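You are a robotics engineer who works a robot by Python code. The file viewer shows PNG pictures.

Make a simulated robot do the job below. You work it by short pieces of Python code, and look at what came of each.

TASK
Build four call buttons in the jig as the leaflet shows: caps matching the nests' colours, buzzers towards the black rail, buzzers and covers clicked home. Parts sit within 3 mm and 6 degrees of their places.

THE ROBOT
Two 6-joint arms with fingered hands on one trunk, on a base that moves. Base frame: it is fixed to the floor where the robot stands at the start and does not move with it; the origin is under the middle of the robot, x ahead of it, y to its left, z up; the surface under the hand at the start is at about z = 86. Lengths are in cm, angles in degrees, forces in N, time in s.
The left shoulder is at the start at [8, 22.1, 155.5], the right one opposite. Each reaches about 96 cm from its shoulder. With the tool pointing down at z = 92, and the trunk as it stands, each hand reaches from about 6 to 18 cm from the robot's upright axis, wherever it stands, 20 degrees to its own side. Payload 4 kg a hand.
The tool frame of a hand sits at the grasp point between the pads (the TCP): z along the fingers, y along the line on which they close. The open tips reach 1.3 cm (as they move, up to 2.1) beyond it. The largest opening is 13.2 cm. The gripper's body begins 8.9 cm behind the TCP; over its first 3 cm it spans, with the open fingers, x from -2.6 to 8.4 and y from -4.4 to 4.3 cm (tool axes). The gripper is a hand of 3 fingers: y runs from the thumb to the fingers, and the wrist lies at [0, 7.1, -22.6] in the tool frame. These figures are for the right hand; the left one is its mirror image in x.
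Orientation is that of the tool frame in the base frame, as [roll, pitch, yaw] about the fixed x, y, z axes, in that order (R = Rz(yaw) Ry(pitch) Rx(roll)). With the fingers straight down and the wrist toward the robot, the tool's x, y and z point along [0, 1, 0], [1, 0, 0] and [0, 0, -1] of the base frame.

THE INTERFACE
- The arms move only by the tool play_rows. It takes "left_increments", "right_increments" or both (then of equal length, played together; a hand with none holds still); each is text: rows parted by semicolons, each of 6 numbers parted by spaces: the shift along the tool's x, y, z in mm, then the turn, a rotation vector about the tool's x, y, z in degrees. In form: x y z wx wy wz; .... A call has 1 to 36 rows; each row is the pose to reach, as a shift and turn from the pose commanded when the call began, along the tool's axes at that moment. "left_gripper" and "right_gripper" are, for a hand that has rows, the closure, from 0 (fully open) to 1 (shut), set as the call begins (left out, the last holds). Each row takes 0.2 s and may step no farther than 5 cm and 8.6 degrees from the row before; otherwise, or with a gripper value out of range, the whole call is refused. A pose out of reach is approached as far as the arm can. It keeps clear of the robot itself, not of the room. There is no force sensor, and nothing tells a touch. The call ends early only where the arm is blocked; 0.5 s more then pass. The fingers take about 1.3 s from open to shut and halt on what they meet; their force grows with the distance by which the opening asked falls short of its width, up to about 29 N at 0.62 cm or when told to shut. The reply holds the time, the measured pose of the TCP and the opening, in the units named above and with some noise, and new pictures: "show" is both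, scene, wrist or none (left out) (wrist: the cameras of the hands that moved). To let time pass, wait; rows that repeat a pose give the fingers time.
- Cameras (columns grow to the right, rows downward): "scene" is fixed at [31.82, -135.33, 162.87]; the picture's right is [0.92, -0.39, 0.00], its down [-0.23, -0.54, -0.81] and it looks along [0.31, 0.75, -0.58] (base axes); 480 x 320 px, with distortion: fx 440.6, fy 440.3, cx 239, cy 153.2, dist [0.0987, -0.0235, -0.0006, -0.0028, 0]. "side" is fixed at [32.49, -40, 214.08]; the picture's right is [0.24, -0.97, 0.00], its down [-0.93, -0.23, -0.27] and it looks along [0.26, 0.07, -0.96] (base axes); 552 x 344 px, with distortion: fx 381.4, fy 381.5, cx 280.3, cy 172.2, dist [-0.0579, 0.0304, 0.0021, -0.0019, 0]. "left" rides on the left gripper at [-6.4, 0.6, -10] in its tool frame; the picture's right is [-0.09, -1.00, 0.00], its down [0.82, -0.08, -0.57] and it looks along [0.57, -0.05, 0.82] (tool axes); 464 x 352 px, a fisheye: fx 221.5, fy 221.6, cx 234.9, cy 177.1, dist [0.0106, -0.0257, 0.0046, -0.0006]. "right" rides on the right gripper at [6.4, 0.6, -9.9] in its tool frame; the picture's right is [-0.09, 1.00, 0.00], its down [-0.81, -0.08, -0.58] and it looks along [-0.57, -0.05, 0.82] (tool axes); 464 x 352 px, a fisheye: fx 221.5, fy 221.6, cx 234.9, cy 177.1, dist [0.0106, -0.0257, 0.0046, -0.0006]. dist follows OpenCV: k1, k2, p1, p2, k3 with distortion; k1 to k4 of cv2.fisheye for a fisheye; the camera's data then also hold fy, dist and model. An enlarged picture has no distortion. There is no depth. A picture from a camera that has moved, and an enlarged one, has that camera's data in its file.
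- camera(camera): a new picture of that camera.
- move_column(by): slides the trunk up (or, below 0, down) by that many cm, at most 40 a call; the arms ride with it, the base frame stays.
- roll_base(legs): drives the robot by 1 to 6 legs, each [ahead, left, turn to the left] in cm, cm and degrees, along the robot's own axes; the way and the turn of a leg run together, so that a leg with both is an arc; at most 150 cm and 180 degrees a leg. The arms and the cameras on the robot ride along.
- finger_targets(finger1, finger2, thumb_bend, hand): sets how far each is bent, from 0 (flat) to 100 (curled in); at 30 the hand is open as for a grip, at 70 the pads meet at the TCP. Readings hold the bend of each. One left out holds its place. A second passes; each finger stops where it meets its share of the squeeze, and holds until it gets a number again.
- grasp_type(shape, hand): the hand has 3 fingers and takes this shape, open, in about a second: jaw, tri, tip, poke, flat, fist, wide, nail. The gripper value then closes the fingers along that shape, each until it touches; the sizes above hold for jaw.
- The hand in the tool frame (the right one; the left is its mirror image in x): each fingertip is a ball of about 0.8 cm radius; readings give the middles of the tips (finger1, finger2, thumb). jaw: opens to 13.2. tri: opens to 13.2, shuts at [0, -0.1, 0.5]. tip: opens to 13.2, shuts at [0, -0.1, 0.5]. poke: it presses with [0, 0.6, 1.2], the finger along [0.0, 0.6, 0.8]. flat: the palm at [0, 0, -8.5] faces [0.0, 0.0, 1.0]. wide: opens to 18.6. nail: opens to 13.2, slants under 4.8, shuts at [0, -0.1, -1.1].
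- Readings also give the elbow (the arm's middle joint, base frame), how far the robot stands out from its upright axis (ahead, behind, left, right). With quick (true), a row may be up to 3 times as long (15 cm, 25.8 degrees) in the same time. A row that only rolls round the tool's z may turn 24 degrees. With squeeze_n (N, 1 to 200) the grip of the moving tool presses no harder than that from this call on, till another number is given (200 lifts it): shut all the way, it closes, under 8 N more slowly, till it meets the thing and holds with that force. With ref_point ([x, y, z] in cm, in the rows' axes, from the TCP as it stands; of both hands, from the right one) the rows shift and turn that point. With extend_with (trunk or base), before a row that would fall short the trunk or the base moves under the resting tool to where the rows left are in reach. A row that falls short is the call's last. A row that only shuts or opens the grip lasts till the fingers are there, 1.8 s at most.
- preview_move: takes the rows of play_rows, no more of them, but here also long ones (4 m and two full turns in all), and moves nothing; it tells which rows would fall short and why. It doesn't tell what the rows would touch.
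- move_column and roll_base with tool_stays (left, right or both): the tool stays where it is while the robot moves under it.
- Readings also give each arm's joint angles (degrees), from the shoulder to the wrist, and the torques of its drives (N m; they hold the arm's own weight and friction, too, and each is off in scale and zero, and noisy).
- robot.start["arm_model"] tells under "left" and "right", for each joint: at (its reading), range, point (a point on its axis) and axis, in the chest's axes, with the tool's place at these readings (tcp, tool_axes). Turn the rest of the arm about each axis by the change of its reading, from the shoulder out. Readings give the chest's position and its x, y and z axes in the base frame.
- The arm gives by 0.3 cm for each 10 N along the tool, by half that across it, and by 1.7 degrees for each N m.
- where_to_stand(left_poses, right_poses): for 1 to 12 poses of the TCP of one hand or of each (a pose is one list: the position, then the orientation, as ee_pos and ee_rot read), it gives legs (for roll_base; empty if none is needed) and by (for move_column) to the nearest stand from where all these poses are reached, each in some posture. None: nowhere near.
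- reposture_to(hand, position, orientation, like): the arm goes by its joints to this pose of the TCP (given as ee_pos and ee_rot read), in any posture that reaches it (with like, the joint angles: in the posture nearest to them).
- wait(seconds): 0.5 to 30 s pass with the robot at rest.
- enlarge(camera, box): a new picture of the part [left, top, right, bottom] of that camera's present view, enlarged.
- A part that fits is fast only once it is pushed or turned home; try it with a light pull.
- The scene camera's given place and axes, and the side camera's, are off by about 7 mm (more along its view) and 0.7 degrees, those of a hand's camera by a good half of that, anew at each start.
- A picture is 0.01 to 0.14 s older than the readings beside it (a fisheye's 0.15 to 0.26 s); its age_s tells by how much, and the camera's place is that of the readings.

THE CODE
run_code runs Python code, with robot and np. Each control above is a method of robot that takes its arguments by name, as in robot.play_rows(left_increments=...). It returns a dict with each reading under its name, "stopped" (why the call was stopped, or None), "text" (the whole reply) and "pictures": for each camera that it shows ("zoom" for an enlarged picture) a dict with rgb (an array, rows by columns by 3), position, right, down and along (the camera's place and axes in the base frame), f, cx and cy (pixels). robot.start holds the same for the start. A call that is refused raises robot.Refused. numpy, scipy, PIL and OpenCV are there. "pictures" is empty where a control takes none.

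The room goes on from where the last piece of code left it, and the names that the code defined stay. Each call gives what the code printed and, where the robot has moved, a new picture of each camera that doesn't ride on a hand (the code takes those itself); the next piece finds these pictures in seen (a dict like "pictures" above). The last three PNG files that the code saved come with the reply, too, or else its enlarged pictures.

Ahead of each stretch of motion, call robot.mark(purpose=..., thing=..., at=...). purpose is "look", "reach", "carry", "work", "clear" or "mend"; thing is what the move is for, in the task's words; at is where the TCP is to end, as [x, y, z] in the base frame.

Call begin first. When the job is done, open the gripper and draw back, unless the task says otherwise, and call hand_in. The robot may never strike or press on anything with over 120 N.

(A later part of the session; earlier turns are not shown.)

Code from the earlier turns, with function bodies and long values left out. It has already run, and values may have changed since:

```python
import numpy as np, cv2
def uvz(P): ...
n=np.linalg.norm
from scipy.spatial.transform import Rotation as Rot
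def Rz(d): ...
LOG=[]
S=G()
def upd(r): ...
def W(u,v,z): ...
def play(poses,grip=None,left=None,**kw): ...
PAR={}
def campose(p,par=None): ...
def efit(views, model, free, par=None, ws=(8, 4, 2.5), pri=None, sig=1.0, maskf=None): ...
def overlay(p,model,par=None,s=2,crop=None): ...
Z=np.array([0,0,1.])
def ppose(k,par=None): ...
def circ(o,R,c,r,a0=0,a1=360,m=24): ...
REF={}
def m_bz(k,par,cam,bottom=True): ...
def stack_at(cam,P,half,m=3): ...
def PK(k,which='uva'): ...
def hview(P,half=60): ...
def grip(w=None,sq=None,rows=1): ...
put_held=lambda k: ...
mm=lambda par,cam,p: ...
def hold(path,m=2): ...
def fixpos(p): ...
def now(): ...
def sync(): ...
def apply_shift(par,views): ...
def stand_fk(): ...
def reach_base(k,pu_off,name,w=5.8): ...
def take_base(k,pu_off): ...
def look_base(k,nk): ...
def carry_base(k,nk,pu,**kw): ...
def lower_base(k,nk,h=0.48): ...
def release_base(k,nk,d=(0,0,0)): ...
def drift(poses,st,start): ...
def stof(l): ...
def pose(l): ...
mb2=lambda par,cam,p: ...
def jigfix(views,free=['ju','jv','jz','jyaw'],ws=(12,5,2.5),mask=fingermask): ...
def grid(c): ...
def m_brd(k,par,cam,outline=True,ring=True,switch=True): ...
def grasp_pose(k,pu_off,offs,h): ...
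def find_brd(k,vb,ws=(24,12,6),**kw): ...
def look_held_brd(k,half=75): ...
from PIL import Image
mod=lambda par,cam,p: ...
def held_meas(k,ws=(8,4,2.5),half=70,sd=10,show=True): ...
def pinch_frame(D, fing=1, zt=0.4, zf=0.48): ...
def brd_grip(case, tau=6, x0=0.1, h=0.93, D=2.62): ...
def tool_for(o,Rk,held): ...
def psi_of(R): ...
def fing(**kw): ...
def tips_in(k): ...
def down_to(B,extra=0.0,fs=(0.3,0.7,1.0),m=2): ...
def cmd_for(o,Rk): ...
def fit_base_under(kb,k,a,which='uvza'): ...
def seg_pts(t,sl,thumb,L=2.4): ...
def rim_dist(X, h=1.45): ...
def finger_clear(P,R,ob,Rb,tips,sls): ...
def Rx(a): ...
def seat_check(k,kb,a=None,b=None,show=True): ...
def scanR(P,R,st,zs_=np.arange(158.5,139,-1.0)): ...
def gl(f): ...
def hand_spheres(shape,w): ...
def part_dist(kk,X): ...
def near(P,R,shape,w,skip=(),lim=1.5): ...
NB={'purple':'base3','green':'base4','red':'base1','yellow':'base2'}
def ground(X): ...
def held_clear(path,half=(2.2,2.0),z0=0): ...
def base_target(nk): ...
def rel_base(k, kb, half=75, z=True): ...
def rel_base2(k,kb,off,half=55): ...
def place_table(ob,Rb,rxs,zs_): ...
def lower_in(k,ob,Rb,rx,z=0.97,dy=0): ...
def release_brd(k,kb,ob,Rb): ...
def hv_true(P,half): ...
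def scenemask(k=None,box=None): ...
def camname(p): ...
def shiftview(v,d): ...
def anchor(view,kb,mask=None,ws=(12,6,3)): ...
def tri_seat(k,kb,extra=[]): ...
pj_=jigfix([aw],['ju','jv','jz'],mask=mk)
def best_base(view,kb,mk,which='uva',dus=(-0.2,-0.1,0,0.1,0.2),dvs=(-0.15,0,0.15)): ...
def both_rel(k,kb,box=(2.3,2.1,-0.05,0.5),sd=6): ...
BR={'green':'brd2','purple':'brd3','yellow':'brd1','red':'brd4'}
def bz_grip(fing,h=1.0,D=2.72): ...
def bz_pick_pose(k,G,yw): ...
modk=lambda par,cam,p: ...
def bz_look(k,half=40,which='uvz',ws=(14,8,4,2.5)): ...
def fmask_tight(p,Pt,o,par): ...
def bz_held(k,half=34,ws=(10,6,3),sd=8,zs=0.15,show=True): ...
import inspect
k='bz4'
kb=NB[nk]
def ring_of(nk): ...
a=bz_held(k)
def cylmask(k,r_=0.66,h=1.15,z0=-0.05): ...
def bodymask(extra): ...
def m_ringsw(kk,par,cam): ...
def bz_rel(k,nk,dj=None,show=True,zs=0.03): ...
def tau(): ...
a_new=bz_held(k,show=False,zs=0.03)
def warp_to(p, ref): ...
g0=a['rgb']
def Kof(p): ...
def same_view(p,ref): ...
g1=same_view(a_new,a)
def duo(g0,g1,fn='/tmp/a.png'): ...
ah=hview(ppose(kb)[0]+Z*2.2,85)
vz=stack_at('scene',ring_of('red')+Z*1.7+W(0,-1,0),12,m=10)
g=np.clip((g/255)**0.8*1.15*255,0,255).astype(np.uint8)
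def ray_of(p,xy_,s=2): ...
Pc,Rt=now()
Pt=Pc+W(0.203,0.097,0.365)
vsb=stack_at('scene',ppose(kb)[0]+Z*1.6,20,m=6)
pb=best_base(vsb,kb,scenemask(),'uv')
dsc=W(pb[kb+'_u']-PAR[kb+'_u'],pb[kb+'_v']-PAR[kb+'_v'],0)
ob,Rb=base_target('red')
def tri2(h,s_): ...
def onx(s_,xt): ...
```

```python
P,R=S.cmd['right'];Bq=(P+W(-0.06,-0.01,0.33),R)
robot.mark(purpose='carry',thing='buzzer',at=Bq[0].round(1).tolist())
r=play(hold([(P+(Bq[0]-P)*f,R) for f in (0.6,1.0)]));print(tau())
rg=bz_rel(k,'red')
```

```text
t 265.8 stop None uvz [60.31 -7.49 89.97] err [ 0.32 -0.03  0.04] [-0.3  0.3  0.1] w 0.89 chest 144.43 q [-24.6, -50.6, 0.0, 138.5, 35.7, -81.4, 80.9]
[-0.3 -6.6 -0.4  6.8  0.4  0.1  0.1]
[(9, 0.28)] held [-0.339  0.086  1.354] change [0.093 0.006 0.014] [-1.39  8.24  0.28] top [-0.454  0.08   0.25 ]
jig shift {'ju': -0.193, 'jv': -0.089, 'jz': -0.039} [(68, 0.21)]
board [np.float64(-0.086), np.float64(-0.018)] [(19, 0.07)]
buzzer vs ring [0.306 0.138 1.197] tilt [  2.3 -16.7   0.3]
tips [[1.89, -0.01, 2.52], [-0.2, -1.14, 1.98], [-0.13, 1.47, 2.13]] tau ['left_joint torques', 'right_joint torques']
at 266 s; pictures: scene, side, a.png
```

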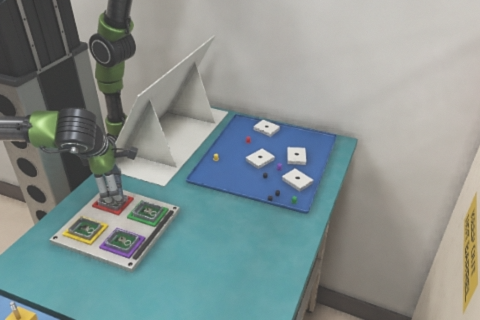

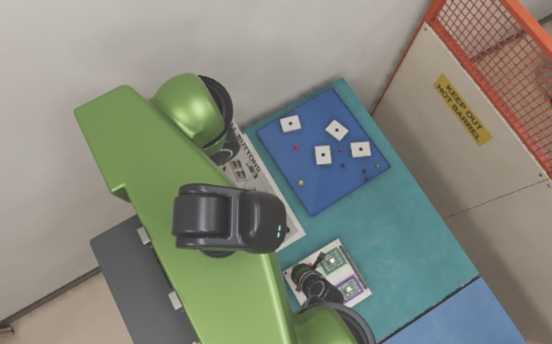

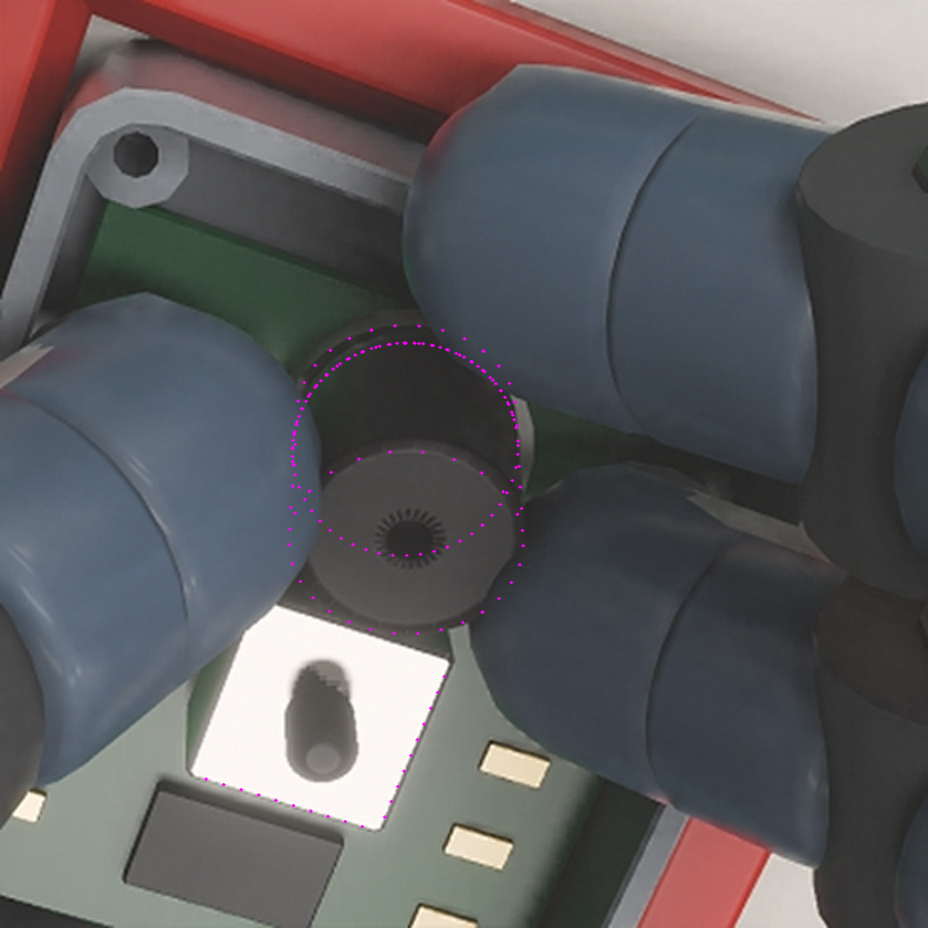

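```python
print(type(LOG),len(LOG)); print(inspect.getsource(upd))
try:
    print(LOG[-1] if not isinstance(LOG,dict) else list(LOG)[:10])
except Exception as e: print(e)
a2_=hview(ppose(k)[0]+Z*0.7,34);duo(g0,same_view(a2_,a))
Image.fromarray(a2_['rgb']).save('/tmp/b.png')
```

```text
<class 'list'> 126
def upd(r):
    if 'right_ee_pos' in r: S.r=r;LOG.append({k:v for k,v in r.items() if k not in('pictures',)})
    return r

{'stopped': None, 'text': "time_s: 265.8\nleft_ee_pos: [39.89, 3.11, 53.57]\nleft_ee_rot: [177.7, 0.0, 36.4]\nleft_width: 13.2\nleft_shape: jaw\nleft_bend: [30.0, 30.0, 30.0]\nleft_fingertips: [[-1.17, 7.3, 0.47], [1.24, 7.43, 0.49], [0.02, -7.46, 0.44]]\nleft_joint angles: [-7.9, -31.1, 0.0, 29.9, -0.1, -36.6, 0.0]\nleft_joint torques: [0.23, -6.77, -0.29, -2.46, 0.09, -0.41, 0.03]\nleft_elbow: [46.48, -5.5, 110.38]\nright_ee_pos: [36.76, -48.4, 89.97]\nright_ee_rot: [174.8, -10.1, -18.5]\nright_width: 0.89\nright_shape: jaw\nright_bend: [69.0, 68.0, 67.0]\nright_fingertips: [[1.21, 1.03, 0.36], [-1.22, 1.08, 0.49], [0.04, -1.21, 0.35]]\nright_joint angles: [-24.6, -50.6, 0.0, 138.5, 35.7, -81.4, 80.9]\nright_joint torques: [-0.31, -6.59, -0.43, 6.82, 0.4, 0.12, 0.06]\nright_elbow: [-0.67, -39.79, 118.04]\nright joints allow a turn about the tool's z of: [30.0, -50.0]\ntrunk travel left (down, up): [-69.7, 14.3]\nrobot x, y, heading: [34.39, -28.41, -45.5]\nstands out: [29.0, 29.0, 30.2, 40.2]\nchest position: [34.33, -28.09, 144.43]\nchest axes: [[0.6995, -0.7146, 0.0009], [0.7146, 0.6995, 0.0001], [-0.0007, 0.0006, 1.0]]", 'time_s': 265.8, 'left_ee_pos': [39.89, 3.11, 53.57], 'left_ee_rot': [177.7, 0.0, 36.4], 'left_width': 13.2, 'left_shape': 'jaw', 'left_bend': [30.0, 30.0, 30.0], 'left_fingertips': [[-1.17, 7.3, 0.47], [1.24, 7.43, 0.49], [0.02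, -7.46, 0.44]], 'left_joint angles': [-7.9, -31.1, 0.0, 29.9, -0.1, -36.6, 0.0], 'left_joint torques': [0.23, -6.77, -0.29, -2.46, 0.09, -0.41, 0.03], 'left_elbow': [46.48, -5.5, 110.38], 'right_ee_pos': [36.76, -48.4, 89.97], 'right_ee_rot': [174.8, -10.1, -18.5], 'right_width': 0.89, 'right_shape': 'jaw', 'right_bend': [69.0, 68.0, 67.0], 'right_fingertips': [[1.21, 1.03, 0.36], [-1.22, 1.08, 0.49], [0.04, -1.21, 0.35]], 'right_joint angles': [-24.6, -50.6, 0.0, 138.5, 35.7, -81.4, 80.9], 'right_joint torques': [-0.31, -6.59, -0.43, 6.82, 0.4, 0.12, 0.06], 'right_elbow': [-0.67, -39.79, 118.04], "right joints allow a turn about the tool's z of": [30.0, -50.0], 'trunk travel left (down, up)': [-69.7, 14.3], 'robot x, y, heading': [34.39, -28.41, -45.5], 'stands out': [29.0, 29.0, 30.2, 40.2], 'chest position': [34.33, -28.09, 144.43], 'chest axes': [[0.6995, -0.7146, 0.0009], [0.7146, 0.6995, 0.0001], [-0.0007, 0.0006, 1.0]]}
at 266 s; pictures: a.png, b.png
```

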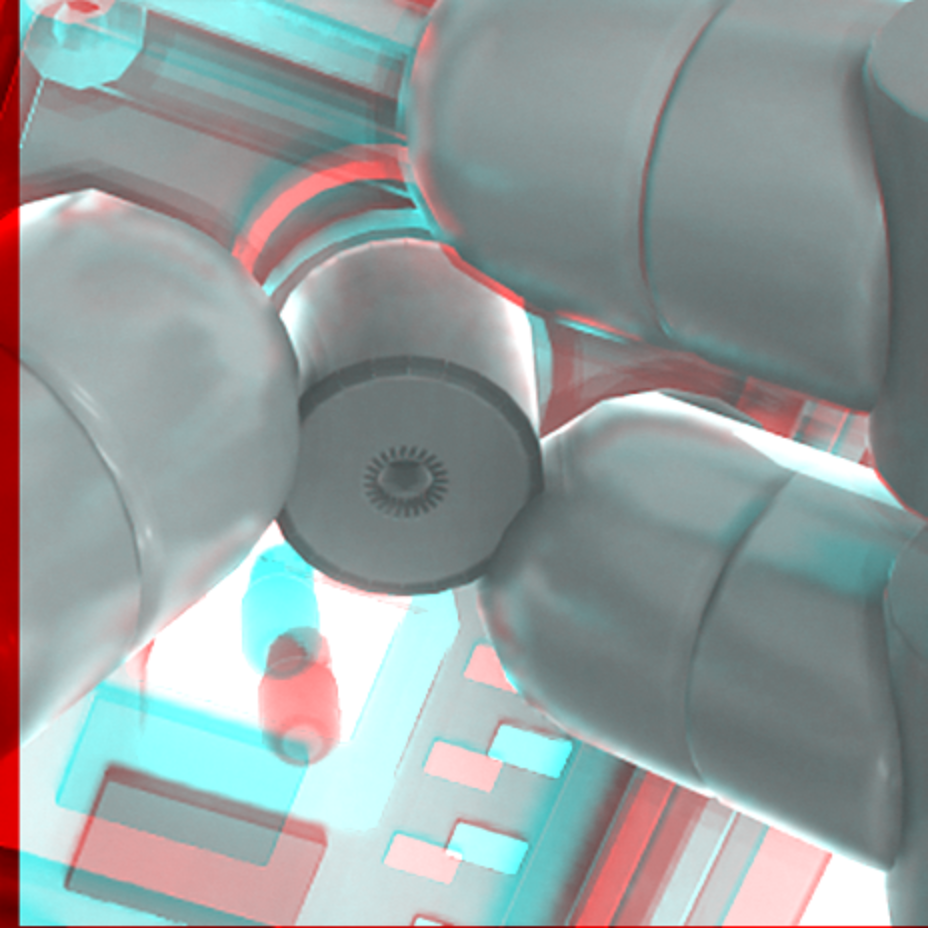

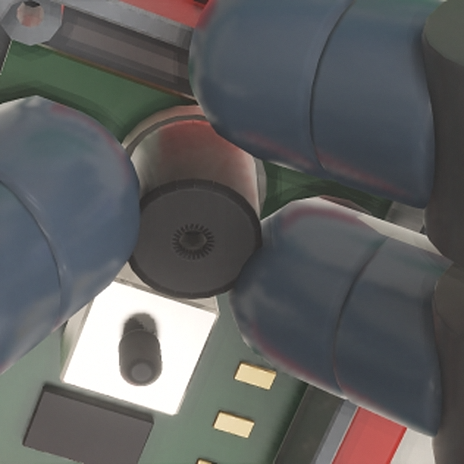

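```python
S.held=(np.array([-0.433,0.079,1.341]),np.array([[ 0.89507304,0.44418014,0.03934789],[0.4439947,-0.89592294,0.01381251],[0.04138792,0.00510705,-0.9991301]]))
u_,_,vt=np.linalg.svd(S.held[1]);S.held=(S.held[0],u_@vt)
rg=bz_rel(k,'red')
for L in LOG:
    q=uvz(np.array(L['right_ee_pos']))
    if q[1]<0 and q[2]<95: print(L['time_s'],q.round(2),L['right_joint angles'],L['right_joint torques'])
```

```text
[(11, 0.32)] held [-0.338  0.087  1.35 ] change [0.095 0.008 0.009] [-1.14  8.16  0.27] top [-0.452  0.08   0.246]
jig shift {'ju': -0.207, 'jv': -0.094, 'jz': -0.054} [(73, 0.26)]
board [np.float64(-0.08), np.float64(-0.018)] [(19, 0.07)]
buzzer vs ring [0.315 0.142 1.217] tilt [  2.2 -16.7   0.3]
tips [[1.89, -0.01, 2.54], [-0.19, -1.14, 2.0], [-0.12, 1.47, 2.15]] tau ['left_joint torques', 'right_joint torques']
3.0 [ 59.66 -28.35  94.12] [63.1, 11.0, 0.0, 80.9, -37.2, -108.5, -70.0] [0.29, 11.74, -0.38, 6.75, -0.58, -0.23, 0.04]
5.7 [ 72.96 -14.93  94.61] [43.6, 21.4, 0.0, 67.0, -39.9, -88.9, -89.0] [-0.11, 14.37, -0.57, 6.93, -0.62, -0.11, 0.0]
12.7 [ 72.92 -14.08  94.74] [-16.9, 6.2, 0.0, 87.9, -39.7, -102.6, -80.9] [0.43, 9.98, -0.43, 6.78, -0.56, -0.04, 0.01]
17.6 [ 72.8  -14.26  94.77] [-11.1, -26.9, 0.0, 118.1, -39.9, -96.0, -84.3] [-0.24, -0.49, -0.38, 7.21, -0.63, -0.04, 0.05]
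31.5 [ 68.84 -18.33  91.38] [0.5, -32.2, 0.0, 115.3, -40.3, -84.5, -86.1] [-0.19, -0.97, -0.41, 6.51, -0.62, -0.16, 0.04]
32.7 [ 68.76 -18.15  89.3 ] [0.3, -31.5, 0.0, 111.5, -40.4, -82.2, -84.0] [0.71, -2.11, -0.39, 5.12, -0.23, 0.1, 0.03]
34.1 [ 68.71 -18.15  89.24] [0.2, -31.5, 0.0, 111.3, -40.5, -82.1, -83.7] [0.08, -1.21, -0.4, 6.6, -0.67, -0.15, 0.07]
51.4 [ 58.55 -17.69  91.7 ] [95.7, -50.8, 0.0, 133.1, 39.6, -87.9, 80.7] [0.1, -6.77, -0.41, 6.34, 0.57, -0.03, 0.06]
63.5 [ 76.6  -13.38  92.82] [-41.2, -31.0, 0.0, 107.4, -48.8, -88.3, -28.5] [0.58, -1.68, -0.36, 6.66, -0.87, -0.08, 0.13]
64.1 [ 76.53 -13.38  92.71] [-41.8, -31.0, 0.0, 107.2, -49.3, -87.8, -28.4] [0.07, -1.89, -0.47, 6.36, -0.86, -0.19, 0.18]
65.5 [ 77.1  -13.41  88.29] [-38.0, -27.6, 0.0, 98.5, -44.2, -83.9, -17.9] [0.82, -0.29, -0.3, 5.95, -0.74, -0.07, 0.08]
66.8 [ 77.09 -13.41  88.28] [-38.0, -27.6, 0.0, 98.5, -44.2, -83.9, -17.9] [0.49, -1.2, -0.36, 6.51, -0.64, -0.07, 0.05]
72.9 [92.31 -9.68 90.18] [-0.8, -16.3, 0.0, 70.5, 115.9, -43.6, -20.2] [-0.01, 2.11, -0.48, 6.35, 0.28, -0.55, -0.09]
74.2 [92.2  -9.56 88.75] [-0.9, -14.6, 0.0, 66.1, 118.4, -44.8, -23.7] [0.36, 3.08, -0.35, 5.41, 0.42, -0.73, -0.18]
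75.5 [92.18 -9.56 88.74] [-0.9, -14.6, 0.0, 66.1, 118.4, -44.8, -23.7] [0.17, 2.74, -0.55, 5.71, 0.33, -0.64, -0.14]
79.0 [91.85 -9.98 90.31] [0.2, 3.9, 0.0, 79.9, 40.0, -87.7, 82.7] [0.06, 9.17, -0.42, 6.99, 0.47, -0.05, 0.07]
80.2 [91.67 -9.91 87.42] [0.0, 4.9, 0.0, 73.8, 40.3, -83.7, 79.6] [0.77, 9.51, -0.34, 6.32, 0.48, -0.02, -0.03]
81.6 [91.64 -9.93 87.39] [0.0, 4.9, 0.0, 73.8, 40.2, -83.7, 79.5] [0.48, 10.12, -0.5, 6.65, 0.51, -0.08, 0.04]
84.8 [68.39 -7.83 91.51] [-7.2, -31.8, 0.0, 111.7, 40.8, -77.8, 89.0] [0.5, -1.09, -0.37, 6.61, 0.49, -0.08, -0.02]
85.9 [68.6  -8.06 89.47] [-6.6, -30.5, 0.0, 107.6, 41.2, -76.2, 86.7] [0.07, -0.85, -0.45, 6.26, 0.33, 0.09, 0.03]
86.8 [68.54 -7.8  89.36] [-7.5, -30.7, 0.0, 107.8, 41.0, -75.5, 87.2] [-0.01, -2.37, -0.46, 5.54, 0.58, -0.07, 0.09]
87.8 [68.45 -7.71 89.3 ] [-7.8, -30.9, 0.0, 107.5, 40.9, -74.9, 87.1] [0.79, -0.74, -0.41, 6.62, 0.53, 0.07, 0.02]
97.1 [58.41 -7.91 91.13] [-18.4, -46.1, 0.0, 116.5, 42.9, -63.3, 90.7] [0.03, -5.02, -0.46, 6.34, 0.35, 0.13, 0.08]
98.3 [58.6  -7.79 89.37] [-18.9, -44.4, 0.0, 112.7, 43.5, -61.5, 89.7] [0.78, -4.51, -0.23, 4.7, -0.12, 0.18, -0.2]
99.9 [58.64 -7.65 89.23] [-19.0, -44.3, 0.0, 112.4, 43.7, -61.2, 89.5] [0.25, -5.52, -0.55, 6.45, 0.44, 0.02, 0.05]
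112.5 [ 58.65 -18.16  91.53] [-42.7, -43.2, 0.0, 116.2, -28.8, -101.1, -45.7] [0.38, -4.78, -0.3, 5.88, -0.45, -0.33, 0.02]
114.8 [ 61.01 -18.07  91.29] [-15.6, -34.6, 0.0, 112.7, -18.7, -113.6, -28.8] [0.04, -2.32, -0.33, 6.24, -0.23, -0.5, 0.06]
116.0 [ 61.15 -17.95  89.65] [-15.5, -33.8, 0.0, 109.4, -18.4, -111.1, -28.1] [0.32, -2.2, -0.1, 5.83, -0.25, -0.38, 0.07]
117.4 [ 61.15 -17.95  89.64] [-15.5, -33.8, 0.0, 109.4, -18.4, -111.1, -28.1] [0.4, -2.46, -0.41, 6.0, -0.29, -0.45, 0.02]
120.0 [ 57.92 -18.11  90.37] [-46.7, -43.0, 0.0, 114.3, -27.0, -101.1, -41.9] [0.3, -5.66, -0.53, 6.2, -0.44, -0.3, -0.03]
121.0 [ 58.14 -17.92  89.41] [-47.1, -42.3, 0.0, 112.3, -26.7, -100.0, -41.0] [0.0, -4.57, -0.59, 4.31, 0.12, -0.01, 0.08]
121.7 [ 58.14 -17.98  89.41] [-46.1, -42.4, 0.0, 112.4, -26.9, -99.6, -41.4] [0.72, -6.19, -0.43, 4.2, -0.75, -0.26, 0.11]
123.2 [ 57.97 -18.13  89.22] [-46.0, -42.2, 0.0, 111.8, -27.0, -99.4, -41.3] [0.2, -4.84, -0.22, 5.79, -0.42, -0.38, 0.03]
124.3 [ 59.36 -17.96  92.67] [-39.4, -42.9, 0.0, 118.3, -30.5, -101.5, -49.8] [-0.03, -4.53, -0.47, 6.12, -0.57, -0.43, 0.04]
125.2 [ 59.37 -17.99  92.65] [-39.5, -42.8, 0.0, 118.3, -30.4, -101.5, -49.7] [0.42, -4.98, -0.32, 6.09, -0.41, -0.35, 0.03]
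180.6 [68.07 -7.52 89.58] [-22.6, -33.9, 0.0, 115.9, 22.6, -58.5, 135.5] [-0.04, -1.16, -0.33, 7.24, 0.08, 0.26, 0.07]
181.5 [68.06 -7.49 88.53] [-21.3, -31.5, 0.0, 113.3, 24.1, -62.4, 133.4] [0.32, -1.23, -0.36, 6.02, 0.2, 0.12, 0.05]
184.0 [68.17 -7.42 91.06] [-21.4, -32.3, 0.0, 117.8, 23.3, -65.8, 135.2] [-0.06, -1.22, -0.4, 7.34, 0.14, 0.12, 0.08]
201.0 [ 68.25 -18.34  89.38] [-8.1, -35.2, 0.0, 118.8, -30.7, -75.6, -104.3] [0.4, -1.75, -0.55, 6.82, -0.41, 0.11, -0.01]
202.3 [ 68.15 -18.16  88.49] [-6.9, -34.3, 0.0, 117.0, -29.7, -76.9, -101.5] [0.69, -2.83, -0.33, 6.37, -0.38, 0.08, 0.07]
203.1 [ 67.7  -18.02  88.56] [-7.0, -34.9, 0.0, 117.2, -29.8, -76.6, -101.3] [-0.15, -2.67, -0.21, 6.8, -0.53, 0.0, 0.01]
205.3 [ 67.76 -18.21  90.94] [-6.8, -35.7, 0.0, 121.7, -29.4, -79.7, -103.3] [0.74, -2.58, -0.45, 7.19, -0.4, -0.05, -0.03]
220.4 [ 58.44 -18.32  89.57] [-34.8, -48.8, 0.0, 123.3, -33.7, -84.2, -76.3] [0.74, -5.67, -0.48, 6.03, -0.51, -0.25, -0.04]
220.9 [ 58.44 -18.32  89.57] [-34.8, -48.8, 0.0, 123.2, -33.7, -84.2, -76.4] [0.3, -6.37, -0.47, 6.31, -0.51, -0.13, 0.02]
221.7 [ 58.05 -18.39  89.03] [-36.0, -48.4, 0.0, 122.2, -33.4, -84.5, -76.2] [-0.01, -6.06, -0.32, 6.12, -0.4, -0.22, 0.04]
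222.8 [ 58.06 -18.34  88.41] [-36.1, -48.0, 0.0, 120.8, -33.5, -83.8, -75.6] [0.15, -5.83, -0.39, 5.9, -0.3, -0.26, 0.02]
223.2 [ 58.1  -18.44  88.38] [-35.1, -47.8, 0.0, 120.8, -33.7, -83.4, -76.5] [0.71, -5.67, -0.43, 5.96, -0.58, -0.09, -0.02]
225.5 [ 58.25 -18.4   90.92] [-33.8, -49.2, 0.0, 125.6, -33.7, -85.5, -79.4] [-0.04, -6.6, -0.47, 6.51, -0.42, -0.19, 0.03]
243.2 [58.27 -7.8  89.43] [-40.0, -51.5, 0.0, 138.7, 19.0, -58.2, 150.8] [0.6, -5.41, -0.4, 7.17, 0.17, 0.28, 0.02]
244.5 [57.88 -7.67 88.75] [-48.0, -50.3, 0.0, 137.4, 12.4, -57.5, 160.5] [0.38, -6.18, -0.3, 7.29, 0.14, 0.4, -0.01]
245.2 [57.98 -8.01 88.64] [-45.0, -50.6, 0.0, 137.2, 15.2, -58.3, 154.6] [0.49, -6.11, -0.38, 6.99, 0.16, 0.25, 0.01]
247.5 [58.   -8.06 91.05] [-44.9, -51.3, 0.0, 141.5, 14.7, -61.8, 155.6] [0.9, -5.24, -0.44, 7.48, 0.16, 0.28, -0.02]
263.8 [60.29 -7.7  90.63] [-24.0, -50.7, 0.0, 139.7, 35.7, -82.6, 81.1] [0.07, -5.46, -0.36, 6.96, 0.36, 0.02, 0.03]
264.8 [60.36 -7.54 90.03] [-24.5, -50.4, 0.0, 138.4, 35.7, -81.4, 80.8] [-0.37, -6.6, -0.44, 4.97, 0.46, 0.1, 0.08]
265.8 [60.31 -7.49 89.97] [-24.6, -50.6, 0.0, 138.5, 35.7, -81.4, 80.9] [-0.31, -6.59, -0.43, 6.82, 0.4, 0.12, 0.06]
at 266 s; pictures: a.png
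```

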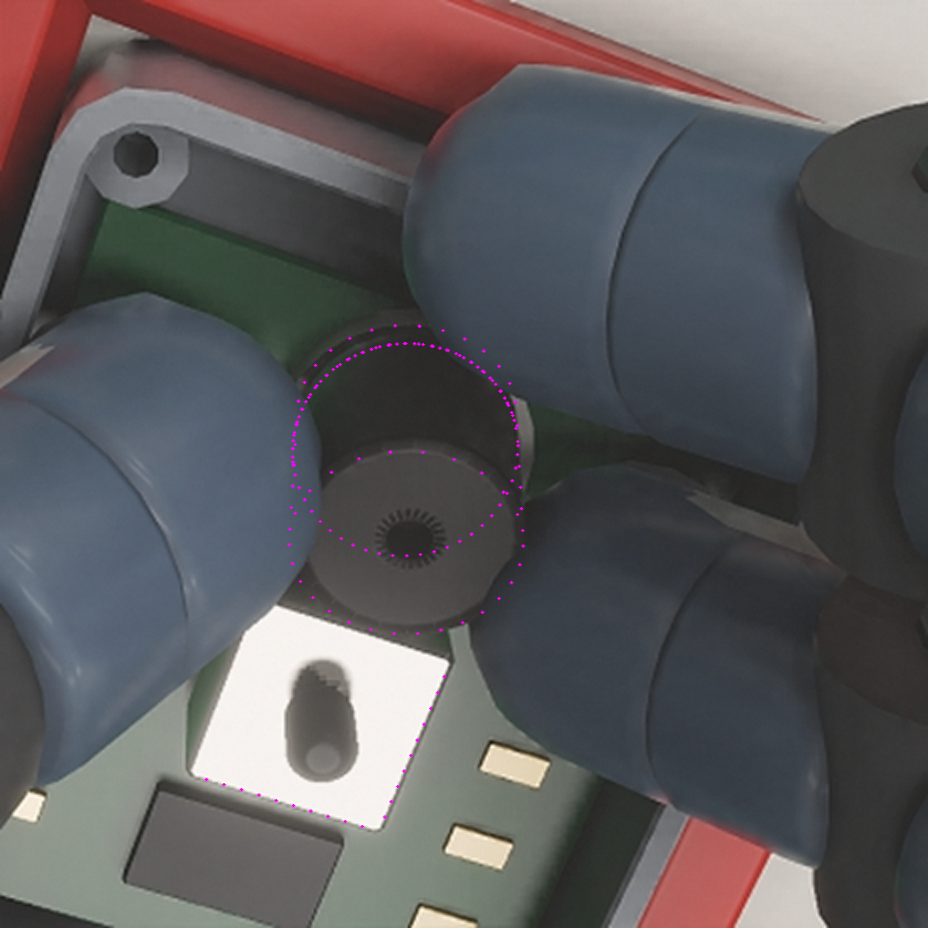

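```python
H0=(np.array([-0.433,0.079,1.341]),u_@vt)
H0=(H0[0],Rot.from_rotvec(np.radians([0.3,-0.05,0])).as_matrix()@H0[1])
def bz_rel2(k,nk,show=True):
    kr=BR[nk];kb=NB[nk];put_held(k);mk=bodymask(cylmask(k))
    aw=hview(ppose(kb)[0]+Z*1.2,115);pj=jigfix([aw],['ju','jv','jz'],mask=mk)
    az=hview(ring_of(nk)+Z*1.0,40);P0_=dict(PAR)
    for x in 'uvz':P0_[kr+'_'+x]+=pj['j'+x]-PAR['j'+x]
    P0_[kr+'_z']=87.75+pj['jz']-PAR['jz']
    REF[kr]=ppose(kr,P0_);pb,_=efit([az],lambda p_,cam,p:m_ringsw(kr,p_,cam),PK(kr,'uv'),par=P0_,ws=(10,6,3),maskf=mk);REF.pop(kr)
    print('board',[round(pb[kr+'_'+x]-P0_[kr+'_'+x],3) for x in 'uv'],efit.info)
    obr,Rbr=ppose(kr,pb);rg=obr+Rbr@np.array([1.46,0,-0.36]);o,Rk=ppose(k);Rb=Rz(-45.7)
    def mdl(p_,cam,p):
        P_,T_=circ(obr,Rbr,(1.46,0,p_['rh']),p_['ri'],m=50);return m_ringsw(kr,p_,cam)+[(P_,T_)]+m_bz(k,p_,cam)
    if show: Image.fromarray(overlay(az,mdl,pb,2)).save('/tmp/a.png')
    d=Rb.T@(o-rg);print('buzzer vs ring',d.round(3),'tilt',np.degrees(Rot.from_matrix(Rb.T@Rk).as_rotvec()).round(1))
    P,R=now();print('tips',[(Rb.T@(P+R@np.array(t)-rg)).round(2).tolist() for t in S.r['right_fingertips']],'tau',tau())
    return d
S.held=H0
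d=bz_rel2(k,'red',show=False)
P,R=S.cmd['right'];Bq=(P+W(-0.2,-0.1,0.22),R)
robot.mark(purpose='carry',thing='buzzer',at=Bq[0].round(1).tolist())
r=play(hold([(P+W(-0.05,-0.03,0.2),R),Bq]))
d=bz_rel2(k,'red')
```

```text
jig shift {'ju': -0.2, 'jv': -0.09, 'jz': -0.045} [(71, 0.25)]
board [np.float64(-0.083), np.float64(-0.019)] [(19, 0.07)]
buzzer vs ring [0.222 0.104 1.2  ] tilt [-0.2 -8.7  0.3]
tips [[1.89, -0.01, 2.53], [-0.19, -1.14, 1.99], [-0.12, 1.47, 2.14]] tau [-0.3 -6.6 -0.4  6.8  0.4  0.1  0.1]
t 266.7 stop None uvz [60.02 -7.65 90.2 ] err [0.21 0.   0.05] [-0.2  0.3  0.1] w 0.88 chest 144.44 q [-24.8, -51.1, 0.0, 139.0, 35.7, -81.3, 81.1]
jig shift {'ju': -0.1, 'jv': -0.109, 'jz': -0.042} [(70, 0.12)]
board [np.float64(-0.088), np.float64(-0.013)] [(28, 0.38)]
buzzer vs ring [-0.073  0.02   1.416] tilt [-0.  -8.7  0.3]
tips [[1.6, -0.09, 2.75], [-0.49, -1.23, 2.2], [-0.42, 1.38, 2.36]] tau [ 0.3 -6.2 -0.4  7.1  0.4  0.1 -0. ]
at 267 s; pictures: scene, side, a.png
```

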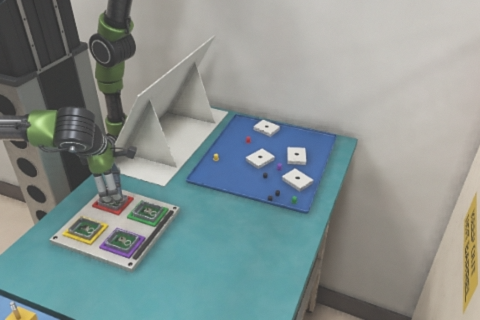

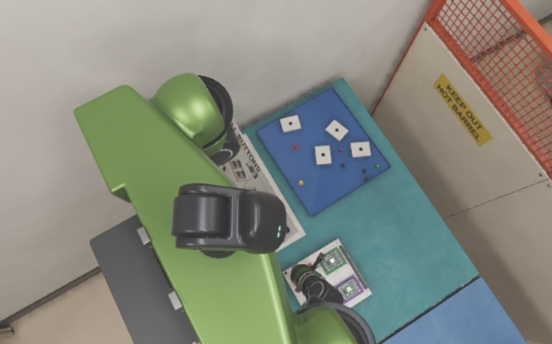

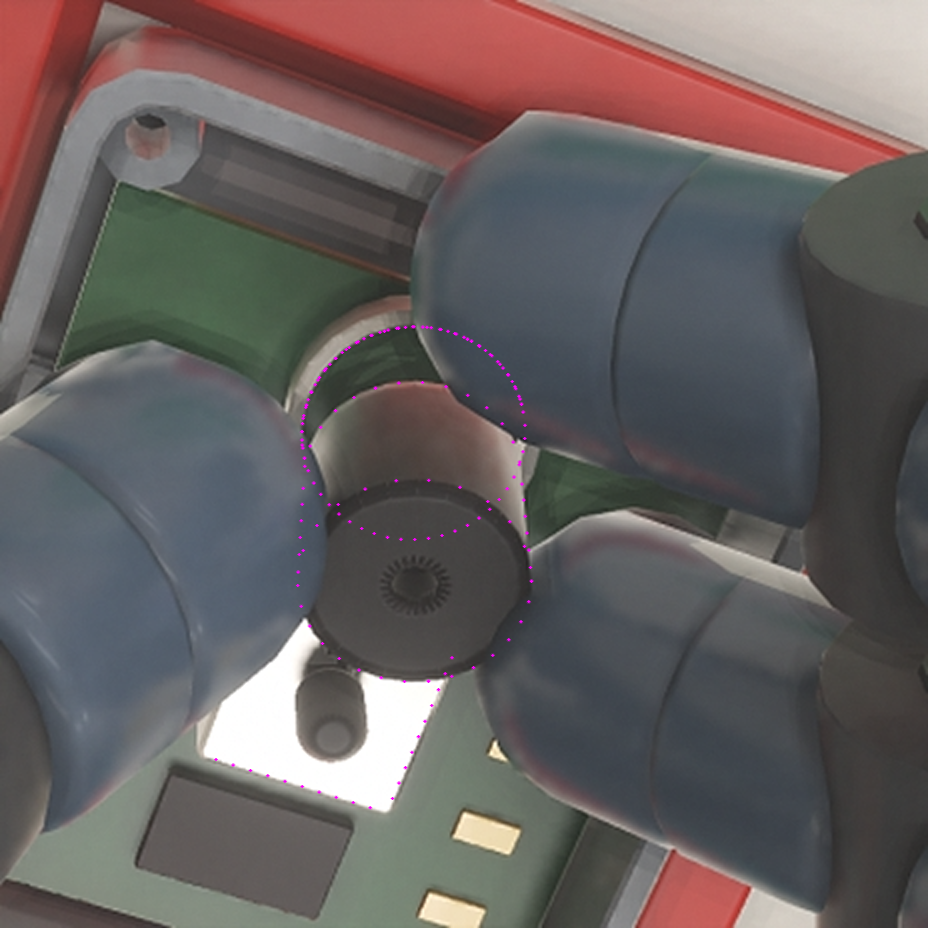

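```python
vz=stack_at('scene',ring_of('red')+Z*1.7+W(0,-0.5,0),12,m=12);vz2=shiftview(vz,dsc)
o,Rk=ppose(k);ot=o+W(0.1,0.109,0.042)
g=vz['rgb'].astype(float);g=np.clip((g/255)**0.8*1.15*255,0,255).astype(np.uint8)
im=cv2.resize(g,None,fx=2,fy=2,interpolation=cv2.INTER_CUBIC);Image.fromarray(im.copy()).save('/tmp/b.png')
o_,Rc=campose(vz2)
for X,col in [(circ(ot,Rk,(0,0,0),0.595,m=40)[0],(255,0,255)),(circ(ot,Rk,(0,0,1.11),0.595,m=40)[0],(255,0,255)),(circ(ring_of('red')+W(-0.085,-0.015,0),Rb,(0,0,0.82),0.73,m=40)[0],(0,255,255))]:
    for x,y in (pj_(o_,Rc,vz2,X)+.5)*2-.5: cv2.circle(im,(int(x),int(y)),1,col,-1)
Image.fromarray(im).save('/tmp/a.png')
```

```text
at 267 s; pictures: b.png, a.png
```

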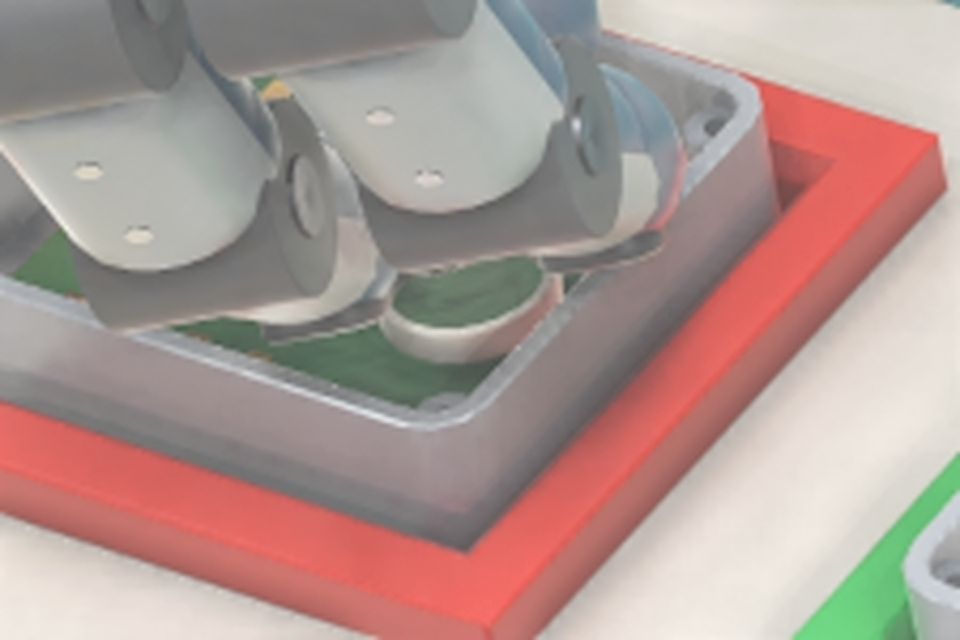

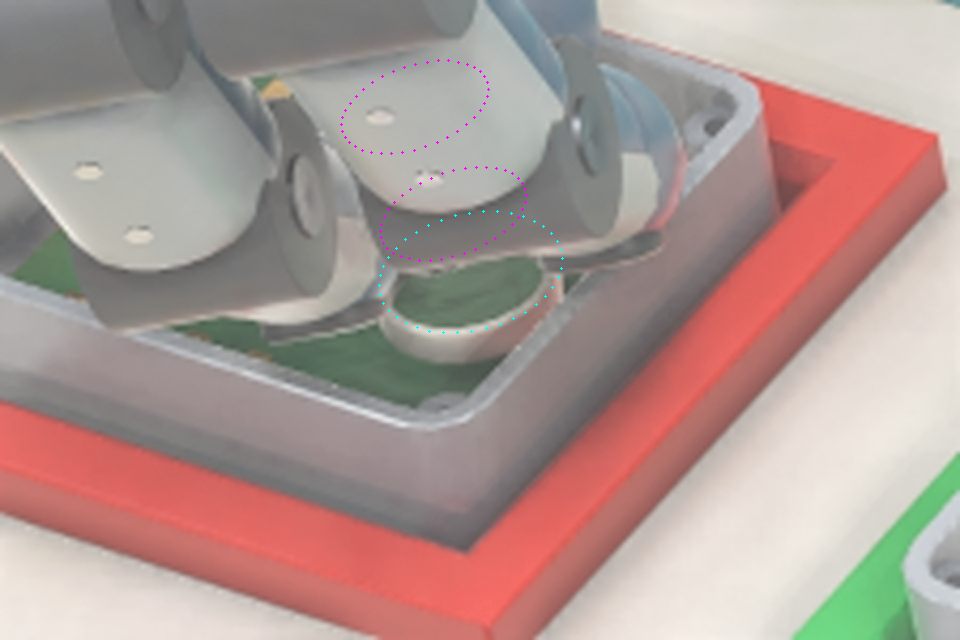

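```python
P,R=S.cmd['right'];Bq=(P+W(0.12,0.0,-0.03),R)
robot.mark(purpose='carry',thing='buzzer',at=Bq[0].round(1).tolist())
r=play(hold([Bq]))
d=bz_rel2(k,'red')
```

```text
t 267.5 stop None uvz [60.22 -7.67 90.22] err [ 0.26 -0.07  0.1 ] [-0.2  0.3  0.1] w 0.88 chest 144.44 q [-23.7, -51.1, 0.0, 139.0, 35.8, -81.9, 80.2]
jig shift {'ju': -0.031, 'jv': -0.067, 'jz': -0.074} [(78, 0.11)]
board [np.float64(-0.088), np.float64(-0.008)] [(29, 0.35)]
buzzer vs ring [-0.021 -0.028  1.419] tilt [-0.1 -8.7  0.3]
tips [[1.65, -0.14, 2.75], [-0.44, -1.28, 2.2], [-0.37, 1.34, 2.36]] tau [ 0.6 -5.5 -0.5  7.   0.4  0.  -0. ]
at 267 s; pictures: scene, side, a.png
```

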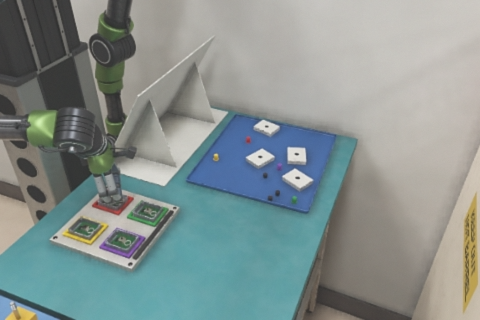

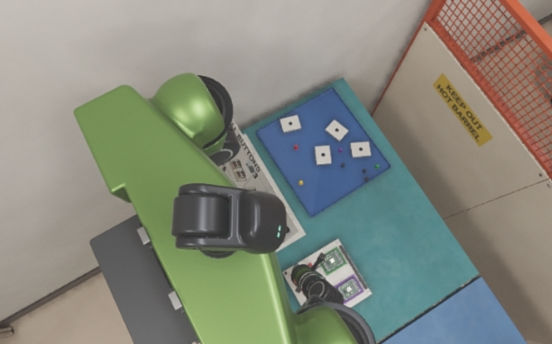

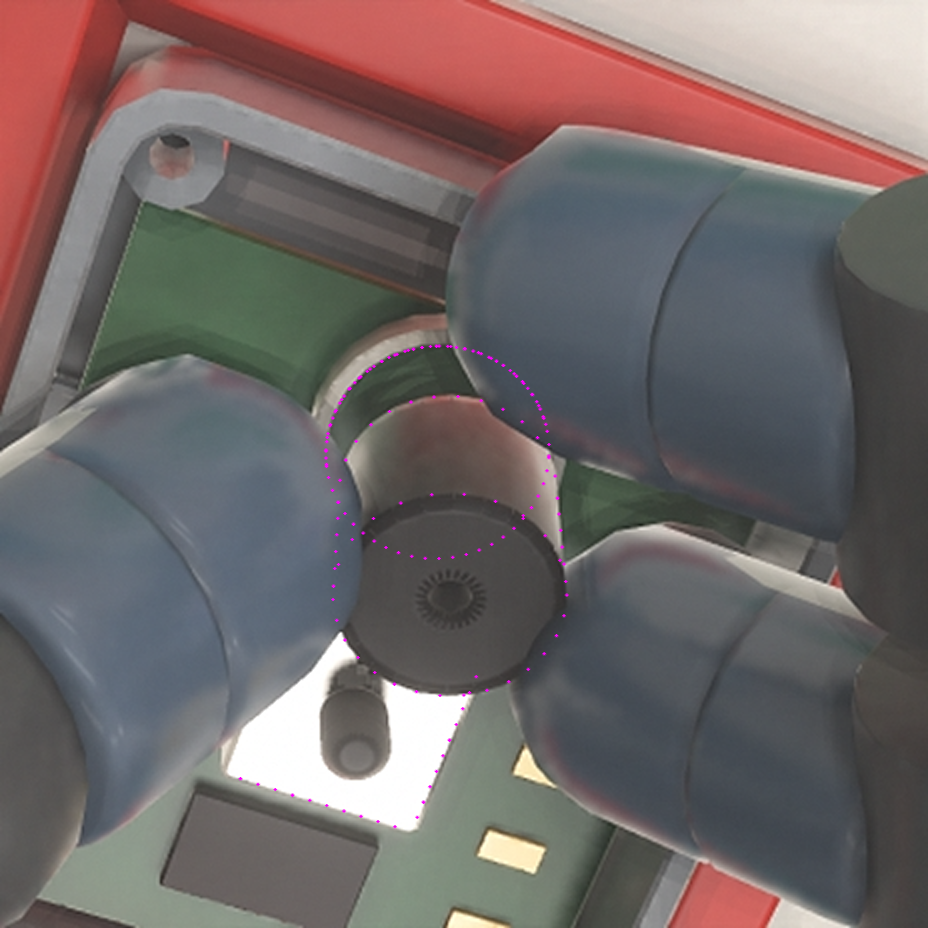

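```python
P,R=S.cmd['right'];Bq=(P+W(0.055,0.055,-0.02),R)
r=play(hold([Bq]))
d=bz_rel2(k,'red')
```

```text
t 268.1 stop None uvz [60.1  -7.72 90.16] err [ 0.06 -0.01  0.06] [-0.2  0.3  0.1] w 0.88 chest 144.44 q [-23.9, -50.8, 0.0, 138.9, 35.8, -82.0, 80.5]
jig shift {'ju': -0.088, 'jv': -0.02, 'jz': -0.108} [(72, 0.12)]
board [np.float64(-0.09), np.float64(-0.008)] [(31, 0.43)]
buzzer vs ring [ 0.095 -0.022  1.433] tilt [-0.1 -8.8  0.3]
tips [[1.76, -0.13, 2.77], [-0.32, -1.27, 2.22], [-0.25, 1.34, 2.37]] tau [ 0.2 -5.6 -0.4  6.9  0.4  0.1  0. ]
at 268 s; pictures: scene, side, a.png
```

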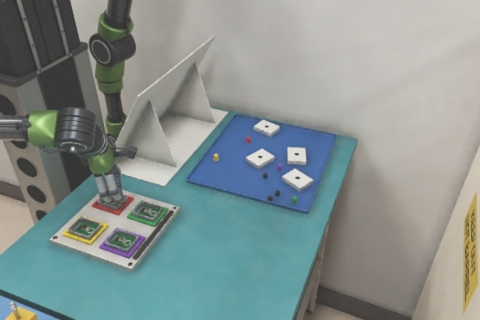

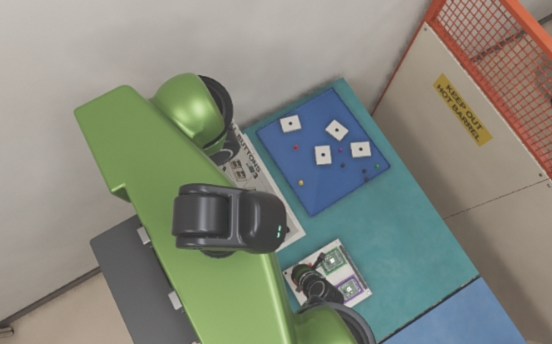

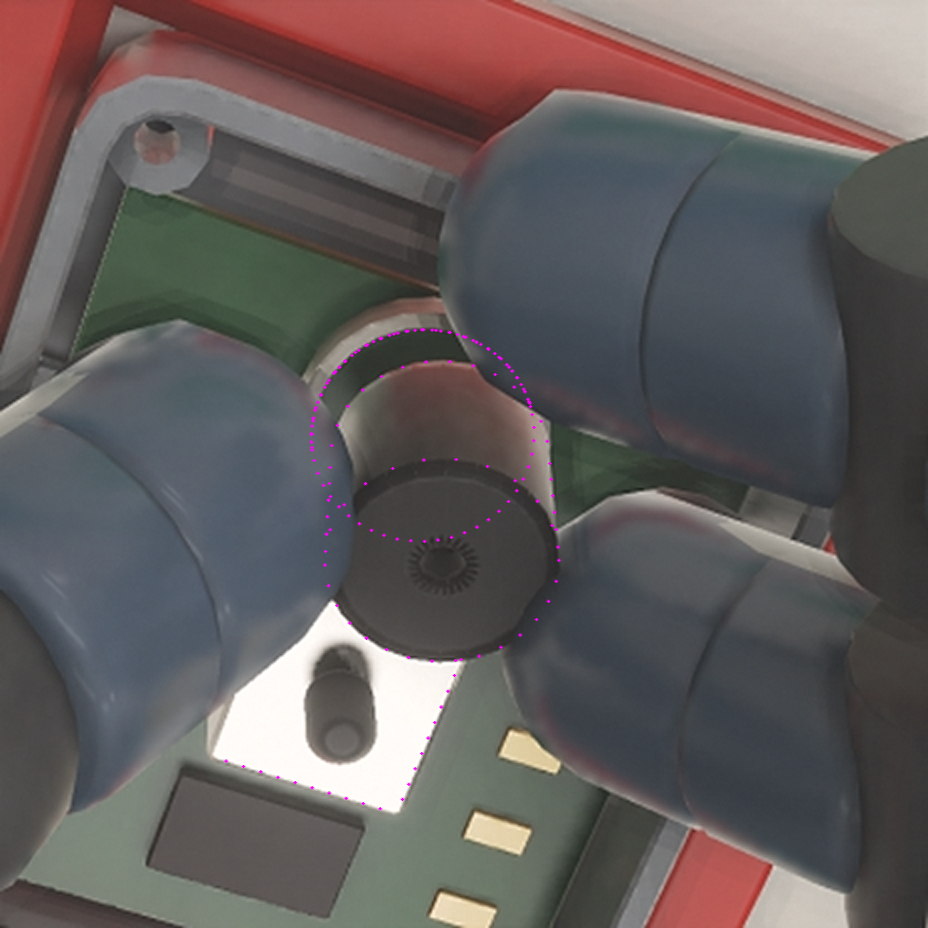

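```python
P,R=S.cmd['right'];Bq=(P+W(-0.045,0.045,-0.02),R)
r=play(hold([Bq]))
d=bz_rel2(k,'red')
```

```text
t 268.8 stop None uvz [60.1  -7.64 90.11] err [ 0.12 -0.03  0.03] [-0.2  0.3  0.1] w 0.88 chest 144.44 q [-24.9, -50.9, 0.0, 139.0, 35.7, -81.4, 81.3]
jig shift {'ju': -0.063, 'jv': -0.034, 'jz': -0.104} [(81, 0.09)]
board [np.float64(-0.085), np.float64(-0.006)] [(29, 0.27)]
buzzer vs ring [0.014 0.035 1.41 ] tilt [-0.2 -8.5  0.3]
tips [[1.68, -0.08, 2.74], [-0.4, -1.21, 2.2], [-0.33, 1.4, 2.35]] tau [-0.  -6.2 -0.6  7.2  0.4  0.2  0. ]
at 269 s; pictures: scene, side, a.png
```

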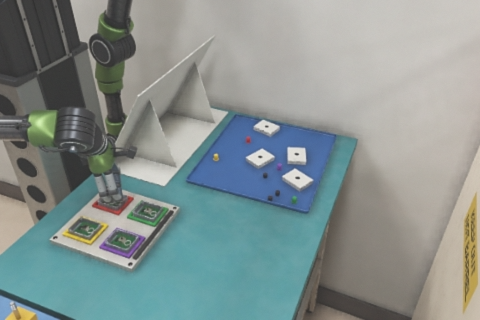

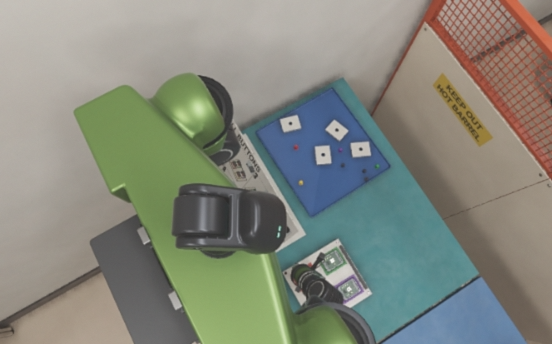

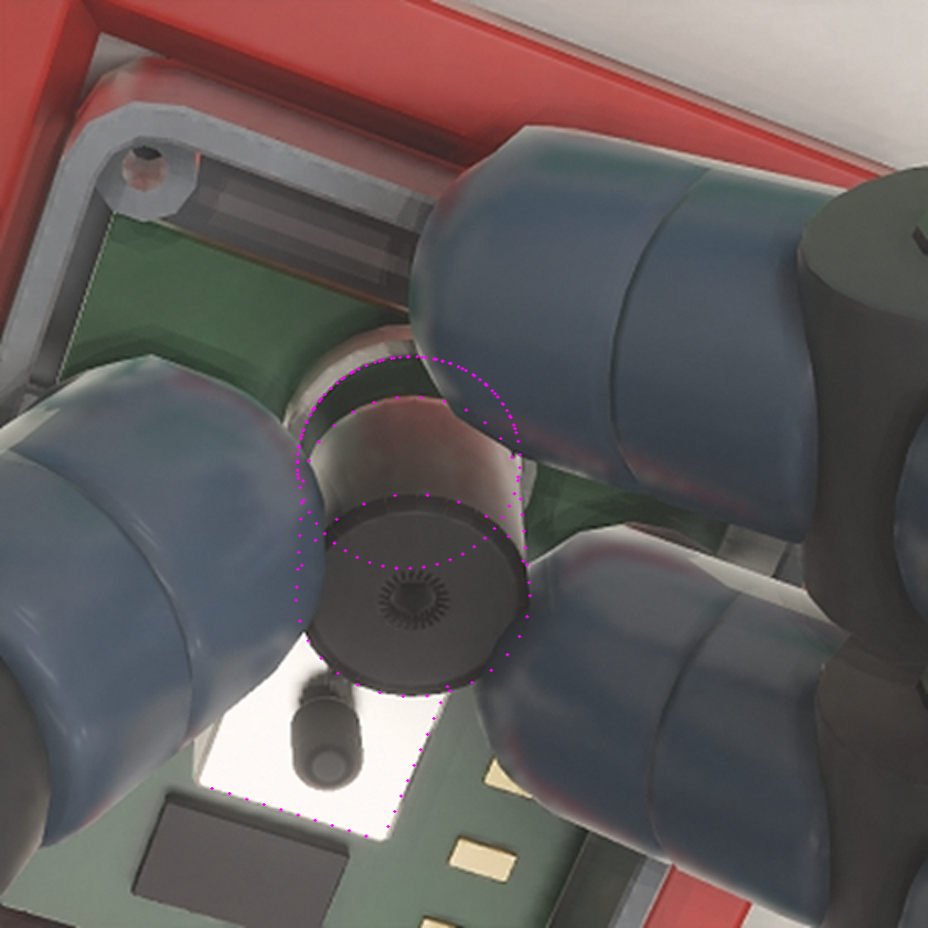

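```python
robot.mark(purpose='clear',thing='buzzer',at=S.cmd['right'][0].round(1).tolist())
r=grip(w=1.25,rows=2)
az=hview(ring_of('red')+Z*1.0,40);Image.fromarray(cv2.resize(az['rgb'],None,fx=2,fy=2,interpolation=cv2.INTER_CUBIC)).save('/tmp/a.png')
vz=stack_at('scene',ring_of('red')+Z*1.5+W(0,-0.5,0),12,m=8)
Image.fromarray(cv2.resize(vz['rgb'],None,fx=2,fy=2,interpolation=cv2.INTER_CUBIC)).save('/tmp/b.png');print(tau())
```

```text
t 269.8 stop None uvz [60.1  -7.62 90.12] err [ 0.13 -0.02  0.04] [-0.2  0.3  0.1] w 1.28 chest 144.44 q [-24.9, -50.9, 0.0, 139.0, 35.7, -81.4, 81.3]
tips [[1.17, 1.26, 0.37], [-1.24, 1.32, 0.45], [0.02, -1.37, 0.41]]
[ 0.5 -6.  -0.4  7.   0.4  0.1 -0. ]
at 270 s; pictures: scene, side, a.png, b.png
```

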